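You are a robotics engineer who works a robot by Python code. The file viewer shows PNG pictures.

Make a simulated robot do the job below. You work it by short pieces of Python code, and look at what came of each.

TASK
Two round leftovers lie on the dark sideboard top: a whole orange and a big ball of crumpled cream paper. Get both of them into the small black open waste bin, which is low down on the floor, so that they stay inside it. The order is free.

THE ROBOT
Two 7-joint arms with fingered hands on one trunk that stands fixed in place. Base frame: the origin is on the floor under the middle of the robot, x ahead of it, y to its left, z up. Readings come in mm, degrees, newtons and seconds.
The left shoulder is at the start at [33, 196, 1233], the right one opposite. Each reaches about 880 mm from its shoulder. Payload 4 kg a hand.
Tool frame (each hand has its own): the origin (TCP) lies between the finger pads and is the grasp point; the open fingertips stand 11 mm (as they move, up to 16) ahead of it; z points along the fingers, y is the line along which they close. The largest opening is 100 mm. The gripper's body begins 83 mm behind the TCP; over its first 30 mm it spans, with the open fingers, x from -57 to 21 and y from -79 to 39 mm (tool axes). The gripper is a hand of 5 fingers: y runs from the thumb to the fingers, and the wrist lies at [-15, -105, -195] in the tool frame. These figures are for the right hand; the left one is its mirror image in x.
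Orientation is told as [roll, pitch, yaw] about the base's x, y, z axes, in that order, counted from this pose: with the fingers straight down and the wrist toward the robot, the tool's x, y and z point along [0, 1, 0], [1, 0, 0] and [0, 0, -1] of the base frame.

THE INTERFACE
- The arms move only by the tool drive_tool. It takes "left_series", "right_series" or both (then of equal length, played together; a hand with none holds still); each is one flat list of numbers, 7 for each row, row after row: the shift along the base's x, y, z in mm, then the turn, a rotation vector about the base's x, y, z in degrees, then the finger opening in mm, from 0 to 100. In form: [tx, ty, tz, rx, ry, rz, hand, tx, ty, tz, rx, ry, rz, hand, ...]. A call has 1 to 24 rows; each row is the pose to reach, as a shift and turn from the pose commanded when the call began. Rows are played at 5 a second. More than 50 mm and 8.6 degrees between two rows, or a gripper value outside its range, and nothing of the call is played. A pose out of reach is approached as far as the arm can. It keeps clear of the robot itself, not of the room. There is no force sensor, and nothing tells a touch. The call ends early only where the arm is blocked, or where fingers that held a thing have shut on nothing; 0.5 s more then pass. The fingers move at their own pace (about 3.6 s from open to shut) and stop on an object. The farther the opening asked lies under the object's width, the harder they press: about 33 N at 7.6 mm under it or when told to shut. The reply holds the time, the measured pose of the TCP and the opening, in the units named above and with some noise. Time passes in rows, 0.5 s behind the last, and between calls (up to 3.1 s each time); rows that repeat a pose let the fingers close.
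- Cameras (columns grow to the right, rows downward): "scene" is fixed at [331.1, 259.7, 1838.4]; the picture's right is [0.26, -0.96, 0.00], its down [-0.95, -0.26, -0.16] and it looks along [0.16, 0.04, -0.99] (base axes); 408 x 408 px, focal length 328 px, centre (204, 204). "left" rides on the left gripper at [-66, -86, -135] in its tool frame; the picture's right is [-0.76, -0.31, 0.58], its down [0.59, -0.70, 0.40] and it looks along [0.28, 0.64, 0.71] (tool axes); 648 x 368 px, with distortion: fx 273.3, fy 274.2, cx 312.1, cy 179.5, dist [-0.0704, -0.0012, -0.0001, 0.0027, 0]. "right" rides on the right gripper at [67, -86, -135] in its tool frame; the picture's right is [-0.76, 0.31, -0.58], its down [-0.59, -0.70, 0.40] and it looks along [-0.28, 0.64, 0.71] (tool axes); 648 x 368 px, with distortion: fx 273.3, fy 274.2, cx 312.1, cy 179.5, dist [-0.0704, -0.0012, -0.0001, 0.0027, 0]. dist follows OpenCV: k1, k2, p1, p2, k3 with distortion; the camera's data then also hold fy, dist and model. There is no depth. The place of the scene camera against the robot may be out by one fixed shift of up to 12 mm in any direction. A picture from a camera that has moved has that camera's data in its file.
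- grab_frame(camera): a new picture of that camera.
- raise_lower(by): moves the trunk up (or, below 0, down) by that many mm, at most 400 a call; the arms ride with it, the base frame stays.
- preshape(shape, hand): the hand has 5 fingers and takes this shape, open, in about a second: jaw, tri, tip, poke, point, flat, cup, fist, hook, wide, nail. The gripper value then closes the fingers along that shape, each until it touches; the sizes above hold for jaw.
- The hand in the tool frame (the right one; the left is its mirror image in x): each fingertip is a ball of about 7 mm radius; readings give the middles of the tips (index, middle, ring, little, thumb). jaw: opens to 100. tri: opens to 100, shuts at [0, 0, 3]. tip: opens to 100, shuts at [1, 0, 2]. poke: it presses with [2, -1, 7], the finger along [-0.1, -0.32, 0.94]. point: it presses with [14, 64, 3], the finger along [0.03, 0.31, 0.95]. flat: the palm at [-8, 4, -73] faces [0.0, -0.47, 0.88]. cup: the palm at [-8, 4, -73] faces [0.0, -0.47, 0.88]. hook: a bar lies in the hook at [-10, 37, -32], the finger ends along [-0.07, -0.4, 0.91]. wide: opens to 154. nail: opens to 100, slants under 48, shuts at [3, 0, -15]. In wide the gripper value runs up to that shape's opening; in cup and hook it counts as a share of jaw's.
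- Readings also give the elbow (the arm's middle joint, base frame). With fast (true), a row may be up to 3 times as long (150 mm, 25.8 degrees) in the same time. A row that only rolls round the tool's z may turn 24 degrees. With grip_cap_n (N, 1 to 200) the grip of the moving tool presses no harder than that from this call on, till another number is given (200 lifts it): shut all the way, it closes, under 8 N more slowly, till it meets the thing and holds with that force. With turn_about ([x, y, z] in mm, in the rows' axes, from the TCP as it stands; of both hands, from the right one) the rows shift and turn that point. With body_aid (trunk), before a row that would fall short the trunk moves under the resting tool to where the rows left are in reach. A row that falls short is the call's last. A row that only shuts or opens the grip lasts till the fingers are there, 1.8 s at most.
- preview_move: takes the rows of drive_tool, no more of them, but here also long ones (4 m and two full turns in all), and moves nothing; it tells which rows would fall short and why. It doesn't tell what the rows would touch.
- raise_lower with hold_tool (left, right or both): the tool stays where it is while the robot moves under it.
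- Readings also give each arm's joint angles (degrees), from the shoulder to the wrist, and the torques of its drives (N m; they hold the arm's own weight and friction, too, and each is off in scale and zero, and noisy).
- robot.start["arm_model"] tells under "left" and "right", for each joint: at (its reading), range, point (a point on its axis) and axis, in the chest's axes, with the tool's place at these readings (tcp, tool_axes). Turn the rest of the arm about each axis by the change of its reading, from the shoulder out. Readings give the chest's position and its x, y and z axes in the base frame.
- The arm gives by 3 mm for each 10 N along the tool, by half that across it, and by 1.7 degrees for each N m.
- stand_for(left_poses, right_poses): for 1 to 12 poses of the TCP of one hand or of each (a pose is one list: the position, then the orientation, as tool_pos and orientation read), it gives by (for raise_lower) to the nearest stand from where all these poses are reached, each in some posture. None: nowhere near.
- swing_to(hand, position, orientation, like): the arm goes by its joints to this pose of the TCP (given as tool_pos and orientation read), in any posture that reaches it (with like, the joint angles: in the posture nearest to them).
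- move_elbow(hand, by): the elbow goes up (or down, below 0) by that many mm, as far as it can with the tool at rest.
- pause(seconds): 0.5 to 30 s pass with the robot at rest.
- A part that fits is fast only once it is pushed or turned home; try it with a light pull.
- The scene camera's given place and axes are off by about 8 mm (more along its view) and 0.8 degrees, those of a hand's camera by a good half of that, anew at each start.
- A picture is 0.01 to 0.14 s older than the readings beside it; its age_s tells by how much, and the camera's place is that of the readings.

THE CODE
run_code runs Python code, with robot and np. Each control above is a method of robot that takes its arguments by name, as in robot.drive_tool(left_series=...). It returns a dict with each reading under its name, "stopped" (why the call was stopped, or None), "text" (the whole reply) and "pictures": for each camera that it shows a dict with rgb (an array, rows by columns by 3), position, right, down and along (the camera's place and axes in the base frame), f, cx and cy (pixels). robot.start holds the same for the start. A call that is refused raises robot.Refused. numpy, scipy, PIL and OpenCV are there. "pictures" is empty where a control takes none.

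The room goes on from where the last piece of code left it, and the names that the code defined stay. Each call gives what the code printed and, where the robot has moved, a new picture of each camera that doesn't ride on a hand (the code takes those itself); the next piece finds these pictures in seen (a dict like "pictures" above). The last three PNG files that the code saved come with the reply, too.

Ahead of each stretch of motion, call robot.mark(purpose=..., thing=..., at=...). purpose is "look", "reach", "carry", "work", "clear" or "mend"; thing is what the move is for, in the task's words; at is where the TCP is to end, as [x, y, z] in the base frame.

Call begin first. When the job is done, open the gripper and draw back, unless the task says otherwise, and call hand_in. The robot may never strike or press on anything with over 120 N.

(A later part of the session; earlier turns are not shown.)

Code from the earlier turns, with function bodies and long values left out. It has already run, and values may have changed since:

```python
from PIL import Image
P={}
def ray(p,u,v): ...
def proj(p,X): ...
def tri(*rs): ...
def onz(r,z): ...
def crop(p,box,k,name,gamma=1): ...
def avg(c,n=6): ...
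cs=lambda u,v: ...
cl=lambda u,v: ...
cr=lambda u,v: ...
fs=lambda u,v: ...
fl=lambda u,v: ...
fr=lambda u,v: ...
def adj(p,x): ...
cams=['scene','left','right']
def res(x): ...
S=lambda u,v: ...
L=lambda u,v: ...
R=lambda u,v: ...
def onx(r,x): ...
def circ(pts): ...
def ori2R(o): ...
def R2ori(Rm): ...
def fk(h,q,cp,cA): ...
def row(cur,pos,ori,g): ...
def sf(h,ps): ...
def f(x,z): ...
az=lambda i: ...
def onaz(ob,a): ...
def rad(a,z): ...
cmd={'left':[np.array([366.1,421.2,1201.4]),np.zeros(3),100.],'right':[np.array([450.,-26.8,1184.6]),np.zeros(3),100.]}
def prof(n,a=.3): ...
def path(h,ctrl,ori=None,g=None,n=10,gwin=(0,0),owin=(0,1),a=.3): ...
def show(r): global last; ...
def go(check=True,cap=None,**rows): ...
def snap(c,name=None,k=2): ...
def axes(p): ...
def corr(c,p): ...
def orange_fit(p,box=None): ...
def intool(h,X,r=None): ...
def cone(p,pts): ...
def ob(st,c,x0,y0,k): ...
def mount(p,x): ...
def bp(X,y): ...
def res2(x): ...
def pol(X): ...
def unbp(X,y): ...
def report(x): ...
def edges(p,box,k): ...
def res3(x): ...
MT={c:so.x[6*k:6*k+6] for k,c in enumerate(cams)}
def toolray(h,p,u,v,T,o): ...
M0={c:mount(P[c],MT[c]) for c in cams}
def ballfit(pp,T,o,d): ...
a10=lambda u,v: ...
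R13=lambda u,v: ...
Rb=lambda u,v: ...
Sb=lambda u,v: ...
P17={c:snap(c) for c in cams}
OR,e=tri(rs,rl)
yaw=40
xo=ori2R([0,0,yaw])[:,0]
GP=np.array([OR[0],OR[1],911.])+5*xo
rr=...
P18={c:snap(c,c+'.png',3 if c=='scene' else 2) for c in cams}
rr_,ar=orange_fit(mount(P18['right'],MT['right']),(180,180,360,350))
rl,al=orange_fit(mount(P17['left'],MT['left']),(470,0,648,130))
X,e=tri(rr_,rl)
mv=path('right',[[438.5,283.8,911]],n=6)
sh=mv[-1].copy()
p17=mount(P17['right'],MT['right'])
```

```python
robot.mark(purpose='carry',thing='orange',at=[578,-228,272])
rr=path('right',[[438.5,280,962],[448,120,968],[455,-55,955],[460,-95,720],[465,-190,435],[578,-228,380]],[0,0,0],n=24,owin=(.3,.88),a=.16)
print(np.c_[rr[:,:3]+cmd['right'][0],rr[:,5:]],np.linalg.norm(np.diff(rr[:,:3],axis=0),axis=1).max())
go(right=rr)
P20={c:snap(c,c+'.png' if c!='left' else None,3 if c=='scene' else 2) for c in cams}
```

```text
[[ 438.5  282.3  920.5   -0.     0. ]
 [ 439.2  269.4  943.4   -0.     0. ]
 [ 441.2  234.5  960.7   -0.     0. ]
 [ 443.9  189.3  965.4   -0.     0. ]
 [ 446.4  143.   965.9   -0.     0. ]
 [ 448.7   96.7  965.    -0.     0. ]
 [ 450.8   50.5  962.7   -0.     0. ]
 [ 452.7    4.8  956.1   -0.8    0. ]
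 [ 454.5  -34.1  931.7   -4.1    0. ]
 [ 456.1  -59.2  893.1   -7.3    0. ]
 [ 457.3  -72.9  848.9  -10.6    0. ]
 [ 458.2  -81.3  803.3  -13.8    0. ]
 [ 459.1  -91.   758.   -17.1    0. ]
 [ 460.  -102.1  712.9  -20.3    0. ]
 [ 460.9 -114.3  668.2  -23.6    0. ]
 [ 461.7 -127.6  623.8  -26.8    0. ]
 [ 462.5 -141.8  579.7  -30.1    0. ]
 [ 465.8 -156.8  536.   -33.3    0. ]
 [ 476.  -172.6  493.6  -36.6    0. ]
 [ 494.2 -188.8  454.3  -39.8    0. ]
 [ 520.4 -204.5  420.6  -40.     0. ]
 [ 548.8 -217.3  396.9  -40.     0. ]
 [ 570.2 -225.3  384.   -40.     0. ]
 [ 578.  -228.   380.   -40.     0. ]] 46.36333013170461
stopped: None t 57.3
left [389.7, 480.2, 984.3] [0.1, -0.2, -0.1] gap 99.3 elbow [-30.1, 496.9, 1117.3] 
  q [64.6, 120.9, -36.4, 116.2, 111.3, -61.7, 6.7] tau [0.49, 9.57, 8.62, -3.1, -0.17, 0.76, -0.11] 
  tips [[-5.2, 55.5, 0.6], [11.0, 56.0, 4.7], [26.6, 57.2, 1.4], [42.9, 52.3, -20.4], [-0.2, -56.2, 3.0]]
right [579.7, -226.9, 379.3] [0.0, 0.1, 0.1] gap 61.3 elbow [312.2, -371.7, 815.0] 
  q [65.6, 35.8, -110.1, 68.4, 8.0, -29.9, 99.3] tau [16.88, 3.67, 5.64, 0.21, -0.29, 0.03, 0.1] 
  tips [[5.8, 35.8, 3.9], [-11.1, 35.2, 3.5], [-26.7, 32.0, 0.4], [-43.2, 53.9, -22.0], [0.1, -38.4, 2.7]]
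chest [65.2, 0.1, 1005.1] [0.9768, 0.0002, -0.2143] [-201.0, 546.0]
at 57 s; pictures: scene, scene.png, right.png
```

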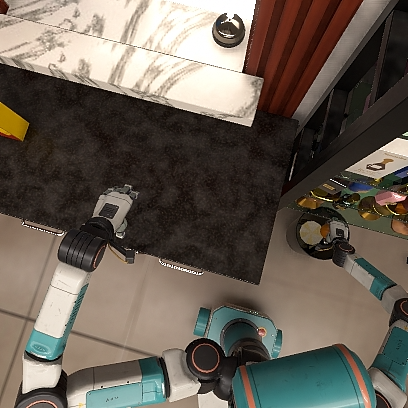

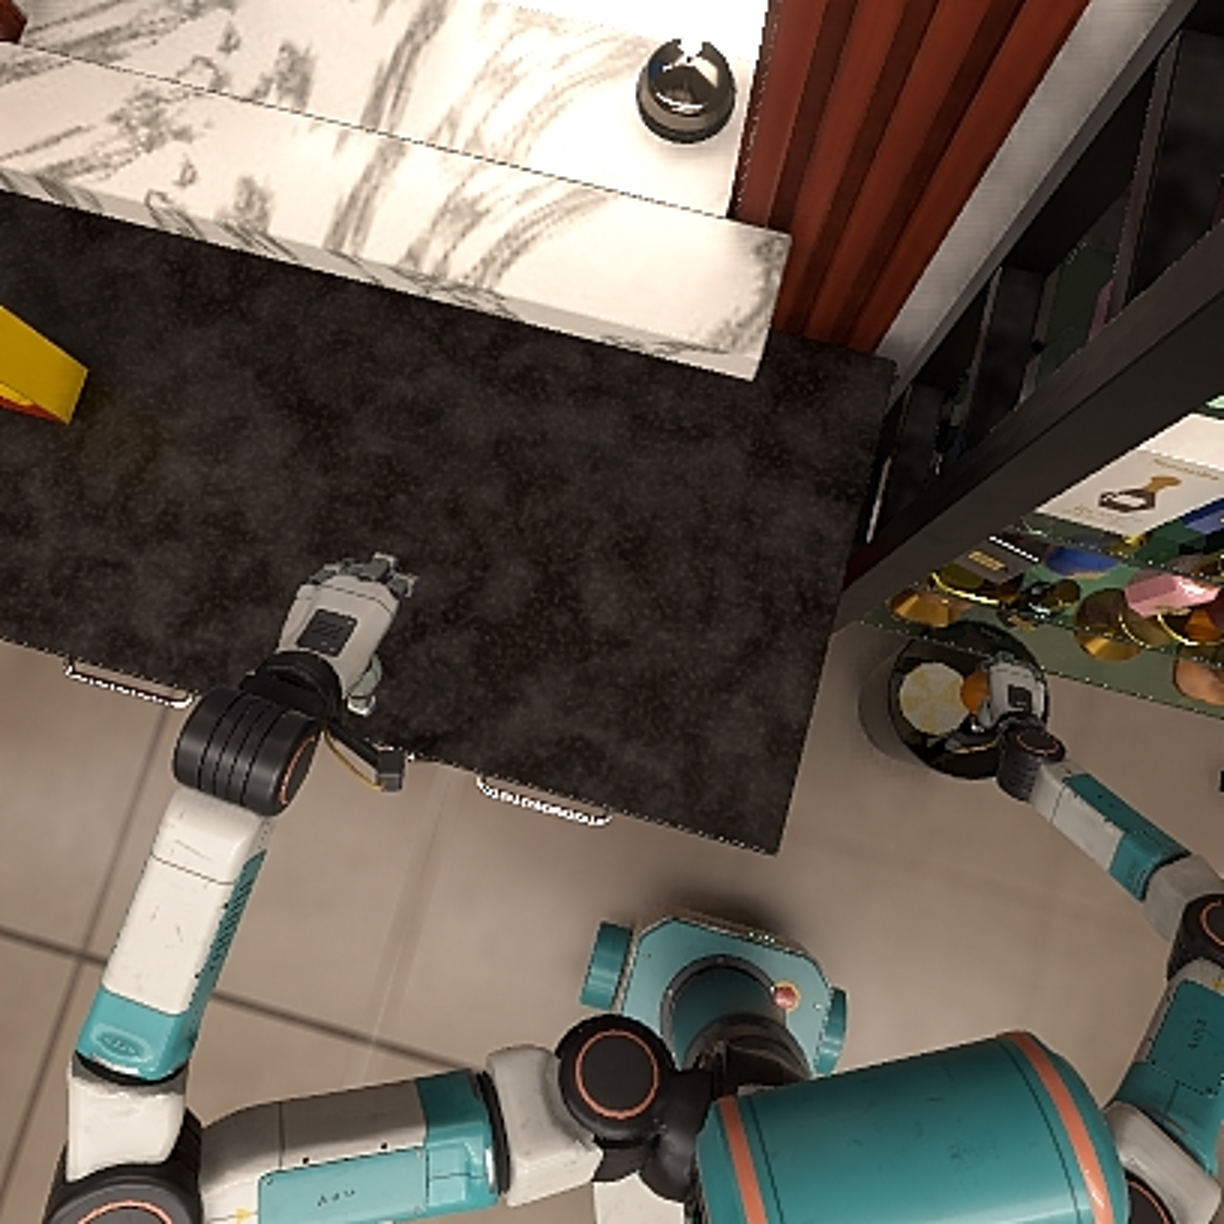

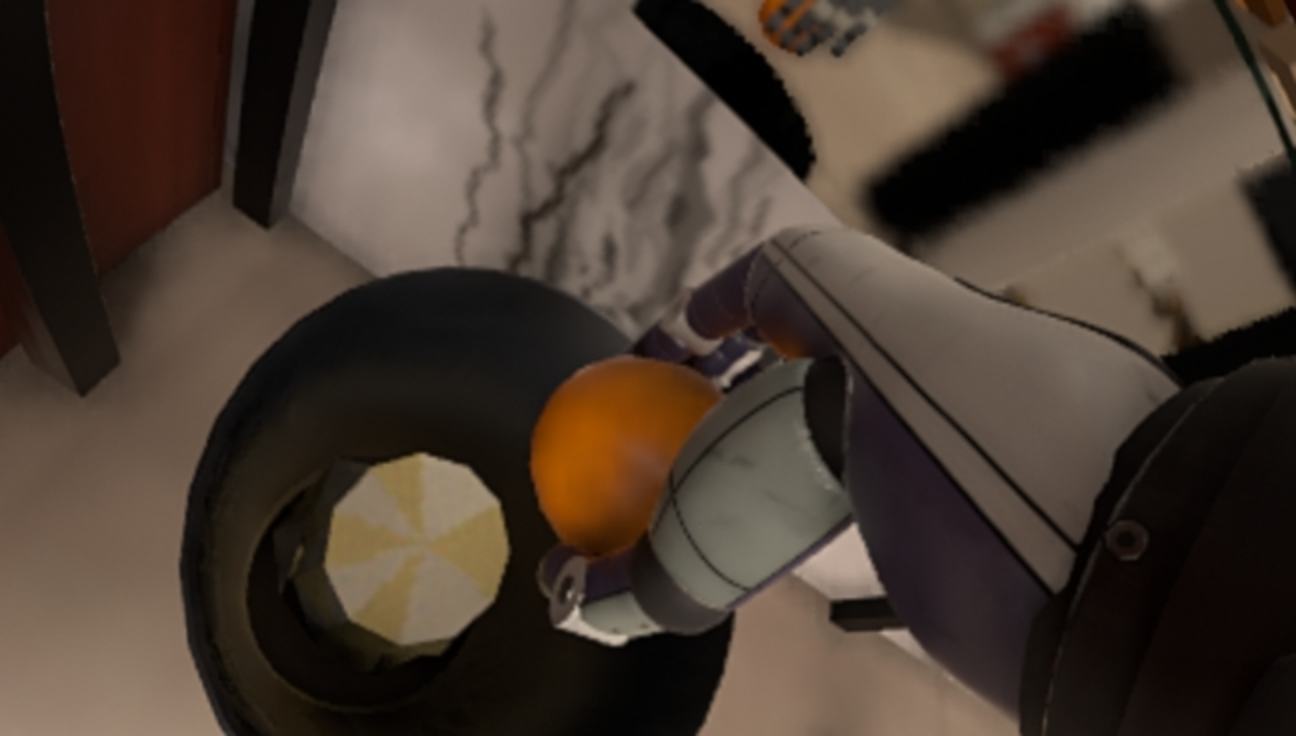

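```python
robot.mark(purpose='carry',thing='orange',at=[578,-227,273])
go(right=path('right',[[578,-227,273]],n=6))
robot.mark(purpose='clear',thing='orange',at=[578,-227,273])
go(right=[[0,0,0,0,0,0,100]])
P21={c:snap(c) for c in cams}
crop(P21['right'],(0,0,648,368),2,'right.png',.6)
crop(P21['scene'],(260,160,400,300),6,'a.png',.6)
```

```text
stopped: None t 59.0
left [389.7, 480.4, 984.4] [0.1, -0.2, -0.1] gap 99.3 elbow [-30.1, 496.9, 1117.3] 
  q [64.6, 121.0, -36.4, 116.2, 111.3, -61.7, 6.7] tau [0.53, 9.64, 8.25, -3.09, -0.15, 0.77, -0.14] 
  tips [[-5.2, 55.5, 0.6], [11.0, 56.0, 4.7], [26.6, 57.2, 1.4], [42.9, 52.3, -20.4], [-0.2, -56.2, 3.0]]
right [576.9, -226.1, 272.8] [0.0, 0.1, 0.2] gap 61.3 elbow [286.3, -245.7, 724.0] 
  q [49.2, 13.1, -94.7, 19.0, -10.8, -5.9, 105.3] tau [16.22, 2.55, 2.18, -0.71, -0.04, -0.04, 0.11] 
  tips [[5.8, 35.8, 3.9], [-11.1, 35.2, 3.5], [-26.7, 32.0, 0.4], [-43.2, 53.9, -22.0], [0.1, -38.4, 2.7]]
chest [65.2, 0.3, 1005.1] [0.9768, 0.0002, -0.2142] [-201.0, 546.0]
stopped: None t 60.9
left [389.2, 480.1, 984.6] [0.1, -0.2, -0.1] gap 99.3 elbow [-30.1, 496.9, 1117.3] 
  q [64.7, 121.0, -36.4, 116.3, 111.3, -61.7, 6.7] tau [0.48, 9.32, 8.2, -2.96, -0.17, 0.78, -0.15] 
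  tips [[-5.2, 55.5, 0.6], [11.0, 56.0, 4.7], [26.6, 57.2, 1.4], [42.9, 52.3, -20.4], [-0.2, -56.2, 3.0]]
right [577.3, -226.2, 272.4] [-0.1, 0.1, 0.2] gap 102.3 elbow [284.0, -238.2, 725.1] 
  q [49.0, 12.5, -93.6, 17.7, -12.1, -5.3, 105.4] tau [15.0, 2.21, 1.88, -0.84, 0.08, 0.0, 0.1] 
  tips [[6.2, 55.3, 0.2], [-11.7, 57.3, 3.8], [-26.7, 57.9, 0.3], [-44.5, 68.6, -33.7], [-0.1, -58.2, 4.0]]
chest [65.2, 0.2, 1005.1] [0.9768, 0.0, -0.214] [-201.0, 546.0]
at 61 s; pictures: scene, right.png, a.png
```

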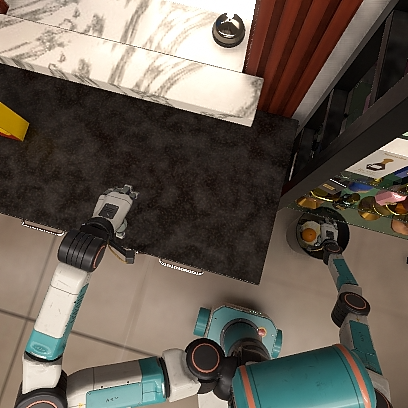

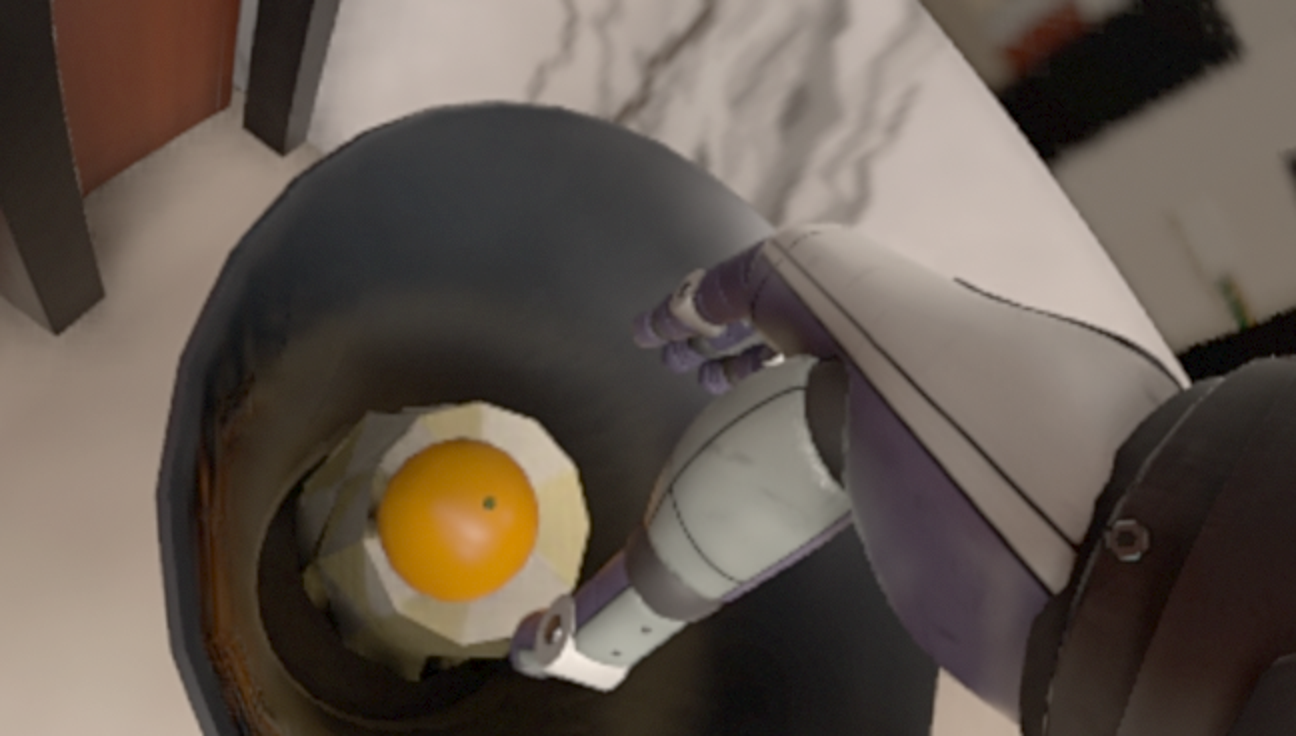

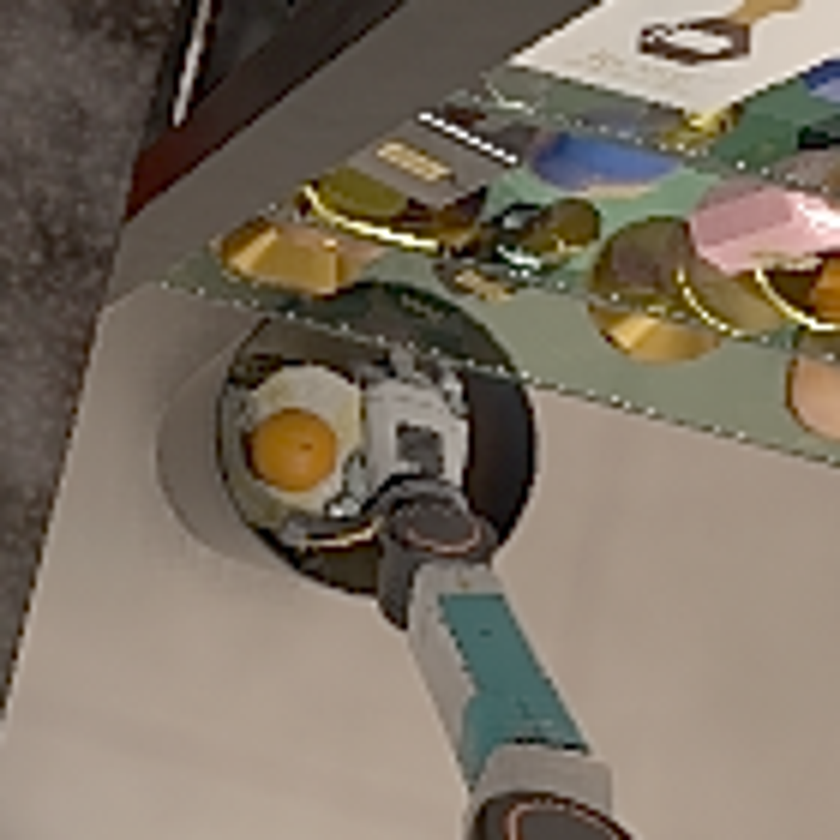

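```python
robot.mark(purpose='clear',thing='orange',at=[420,-240,520])
go(right=path('right',[[574,-227,370],[480,-235,450],[420,-240,520]],n=10))
P22={c:snap(c) for c in cams}
crop(P22['right'],(0,0,648,368),2,'right.png',.6)
Image.fromarray(np.hstack([P['scene']['rgb'],P22['scene']['rgb']])).resize((1632,816),Image.LANCZOS).save('a.png')
r_,a_=cone(mount(P21['right'],MT['right']),[(379,520),(403,463),(462,439),(518,463),(538,518),(515,578),(457,601),(400,577)])
print('orange centre',r_[0]+r_[1]*35/np.sin(a_))
```

```text
stopped: None t 63.4
left [389.3, 479.4, 985.1] [0.1, -0.2, -0.1] gap 99.3 elbow [-27.4, 498.6, 1119.7] 
  q [64.5, 120.9, -36.3, 116.2, 111.3, -61.8, 6.8] tau [0.98, 10.29, 8.65, -2.99, -0.15, 0.82, -0.15] 
  tips [[-5.2, 55.5, 0.6], [11.0, 56.0, 4.7], [26.6, 57.2, 1.4], [42.9, 52.3, -20.4], [-0.2, -56.2, 3.0]]
right [419.7, -238.5, 516.9] [-0.1, 0.0, 0.1] gap 100.4 elbow [223.1, -495.3, 898.1] 
  q [70.6, 64.7, -113.1, 122.0, 0.2, -55.3, 99.5] tau [10.58, 4.67, 5.36, 2.48, -0.43, 0.2, 0.05] 
  tips [[6.2, 55.3, 0.2], [-11.7, 57.3, 3.8], [-26.7, 57.9, 0.3], [-43.0, 53.4, -20.0], [-0.1, -58.2, 4.0]]
chest [64.8, 0.2, 1005.6] [0.977, -0.0001, -0.2134] [-201.0, 546.0]
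orange centre [ 569.4 -214.8  166.2]
at 63 s; pictures: scene, right.png, a.png
```

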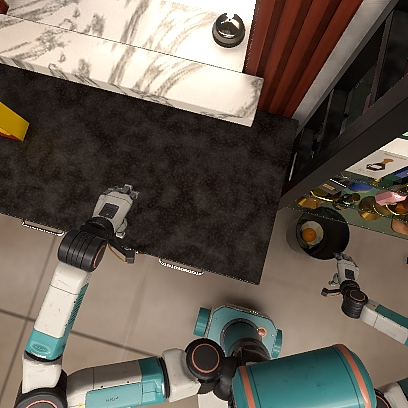

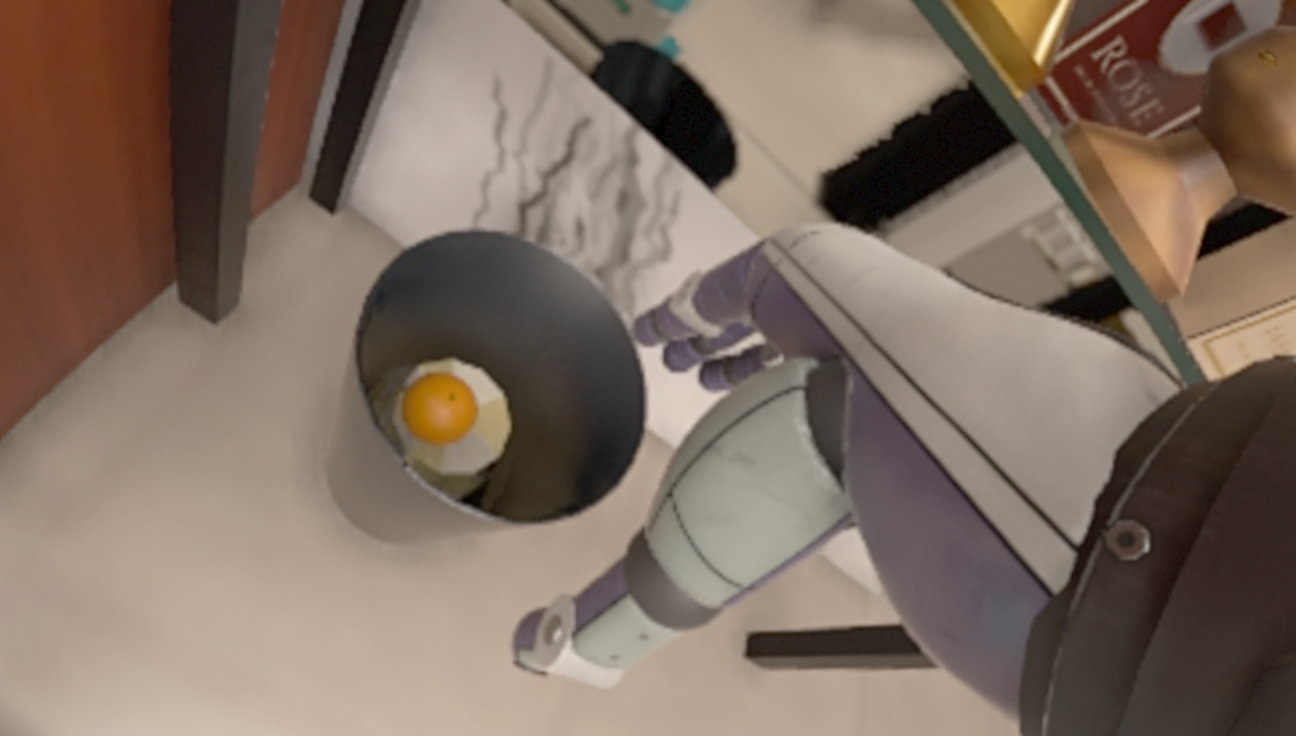

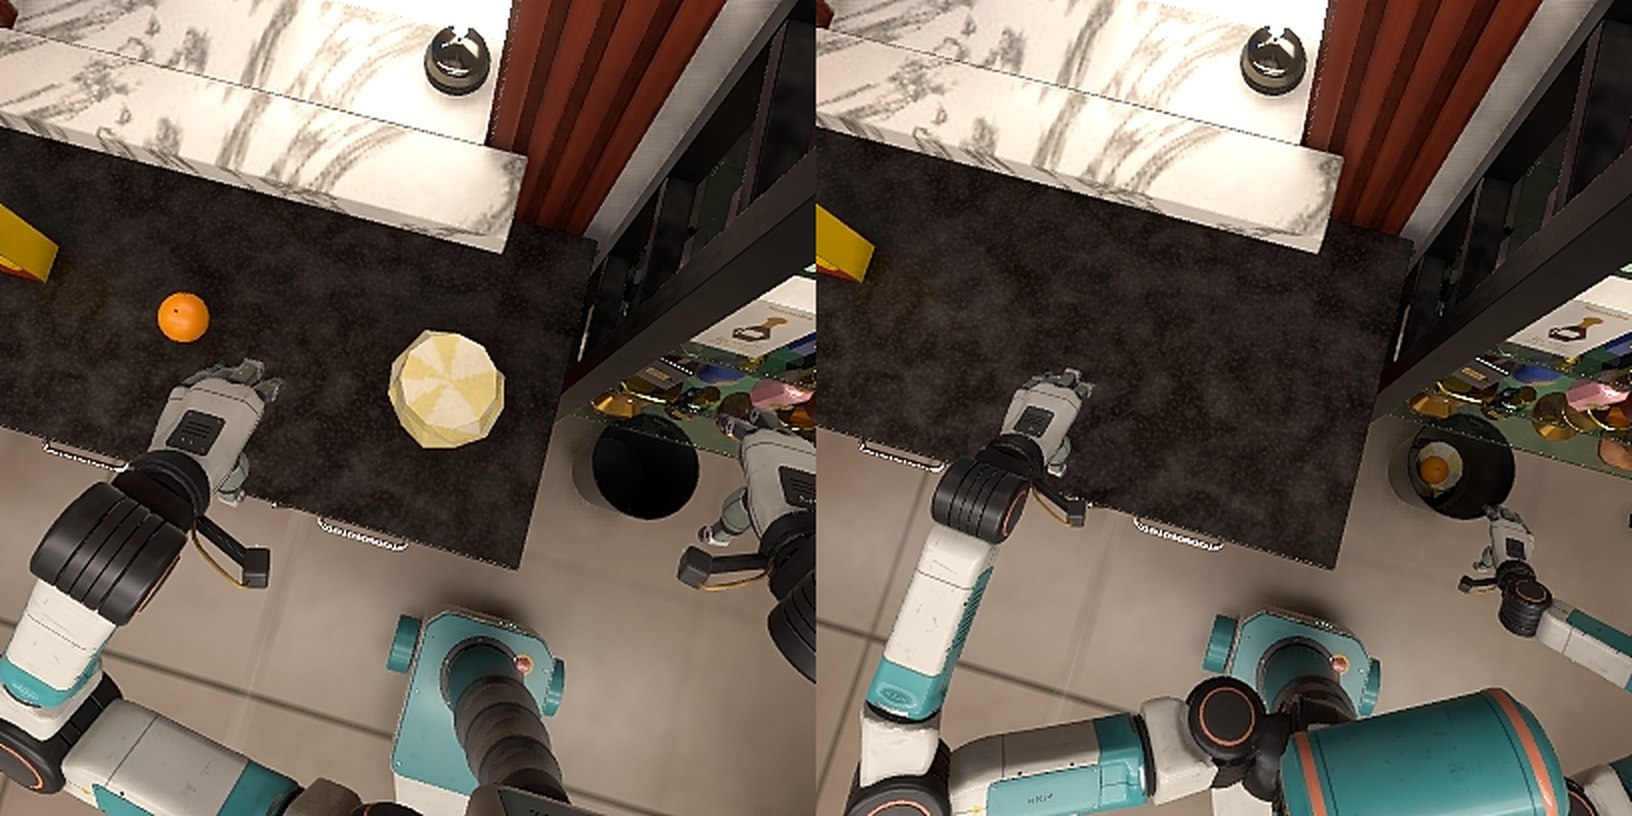

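Request:
hand_in()

```text
Handed in.
```

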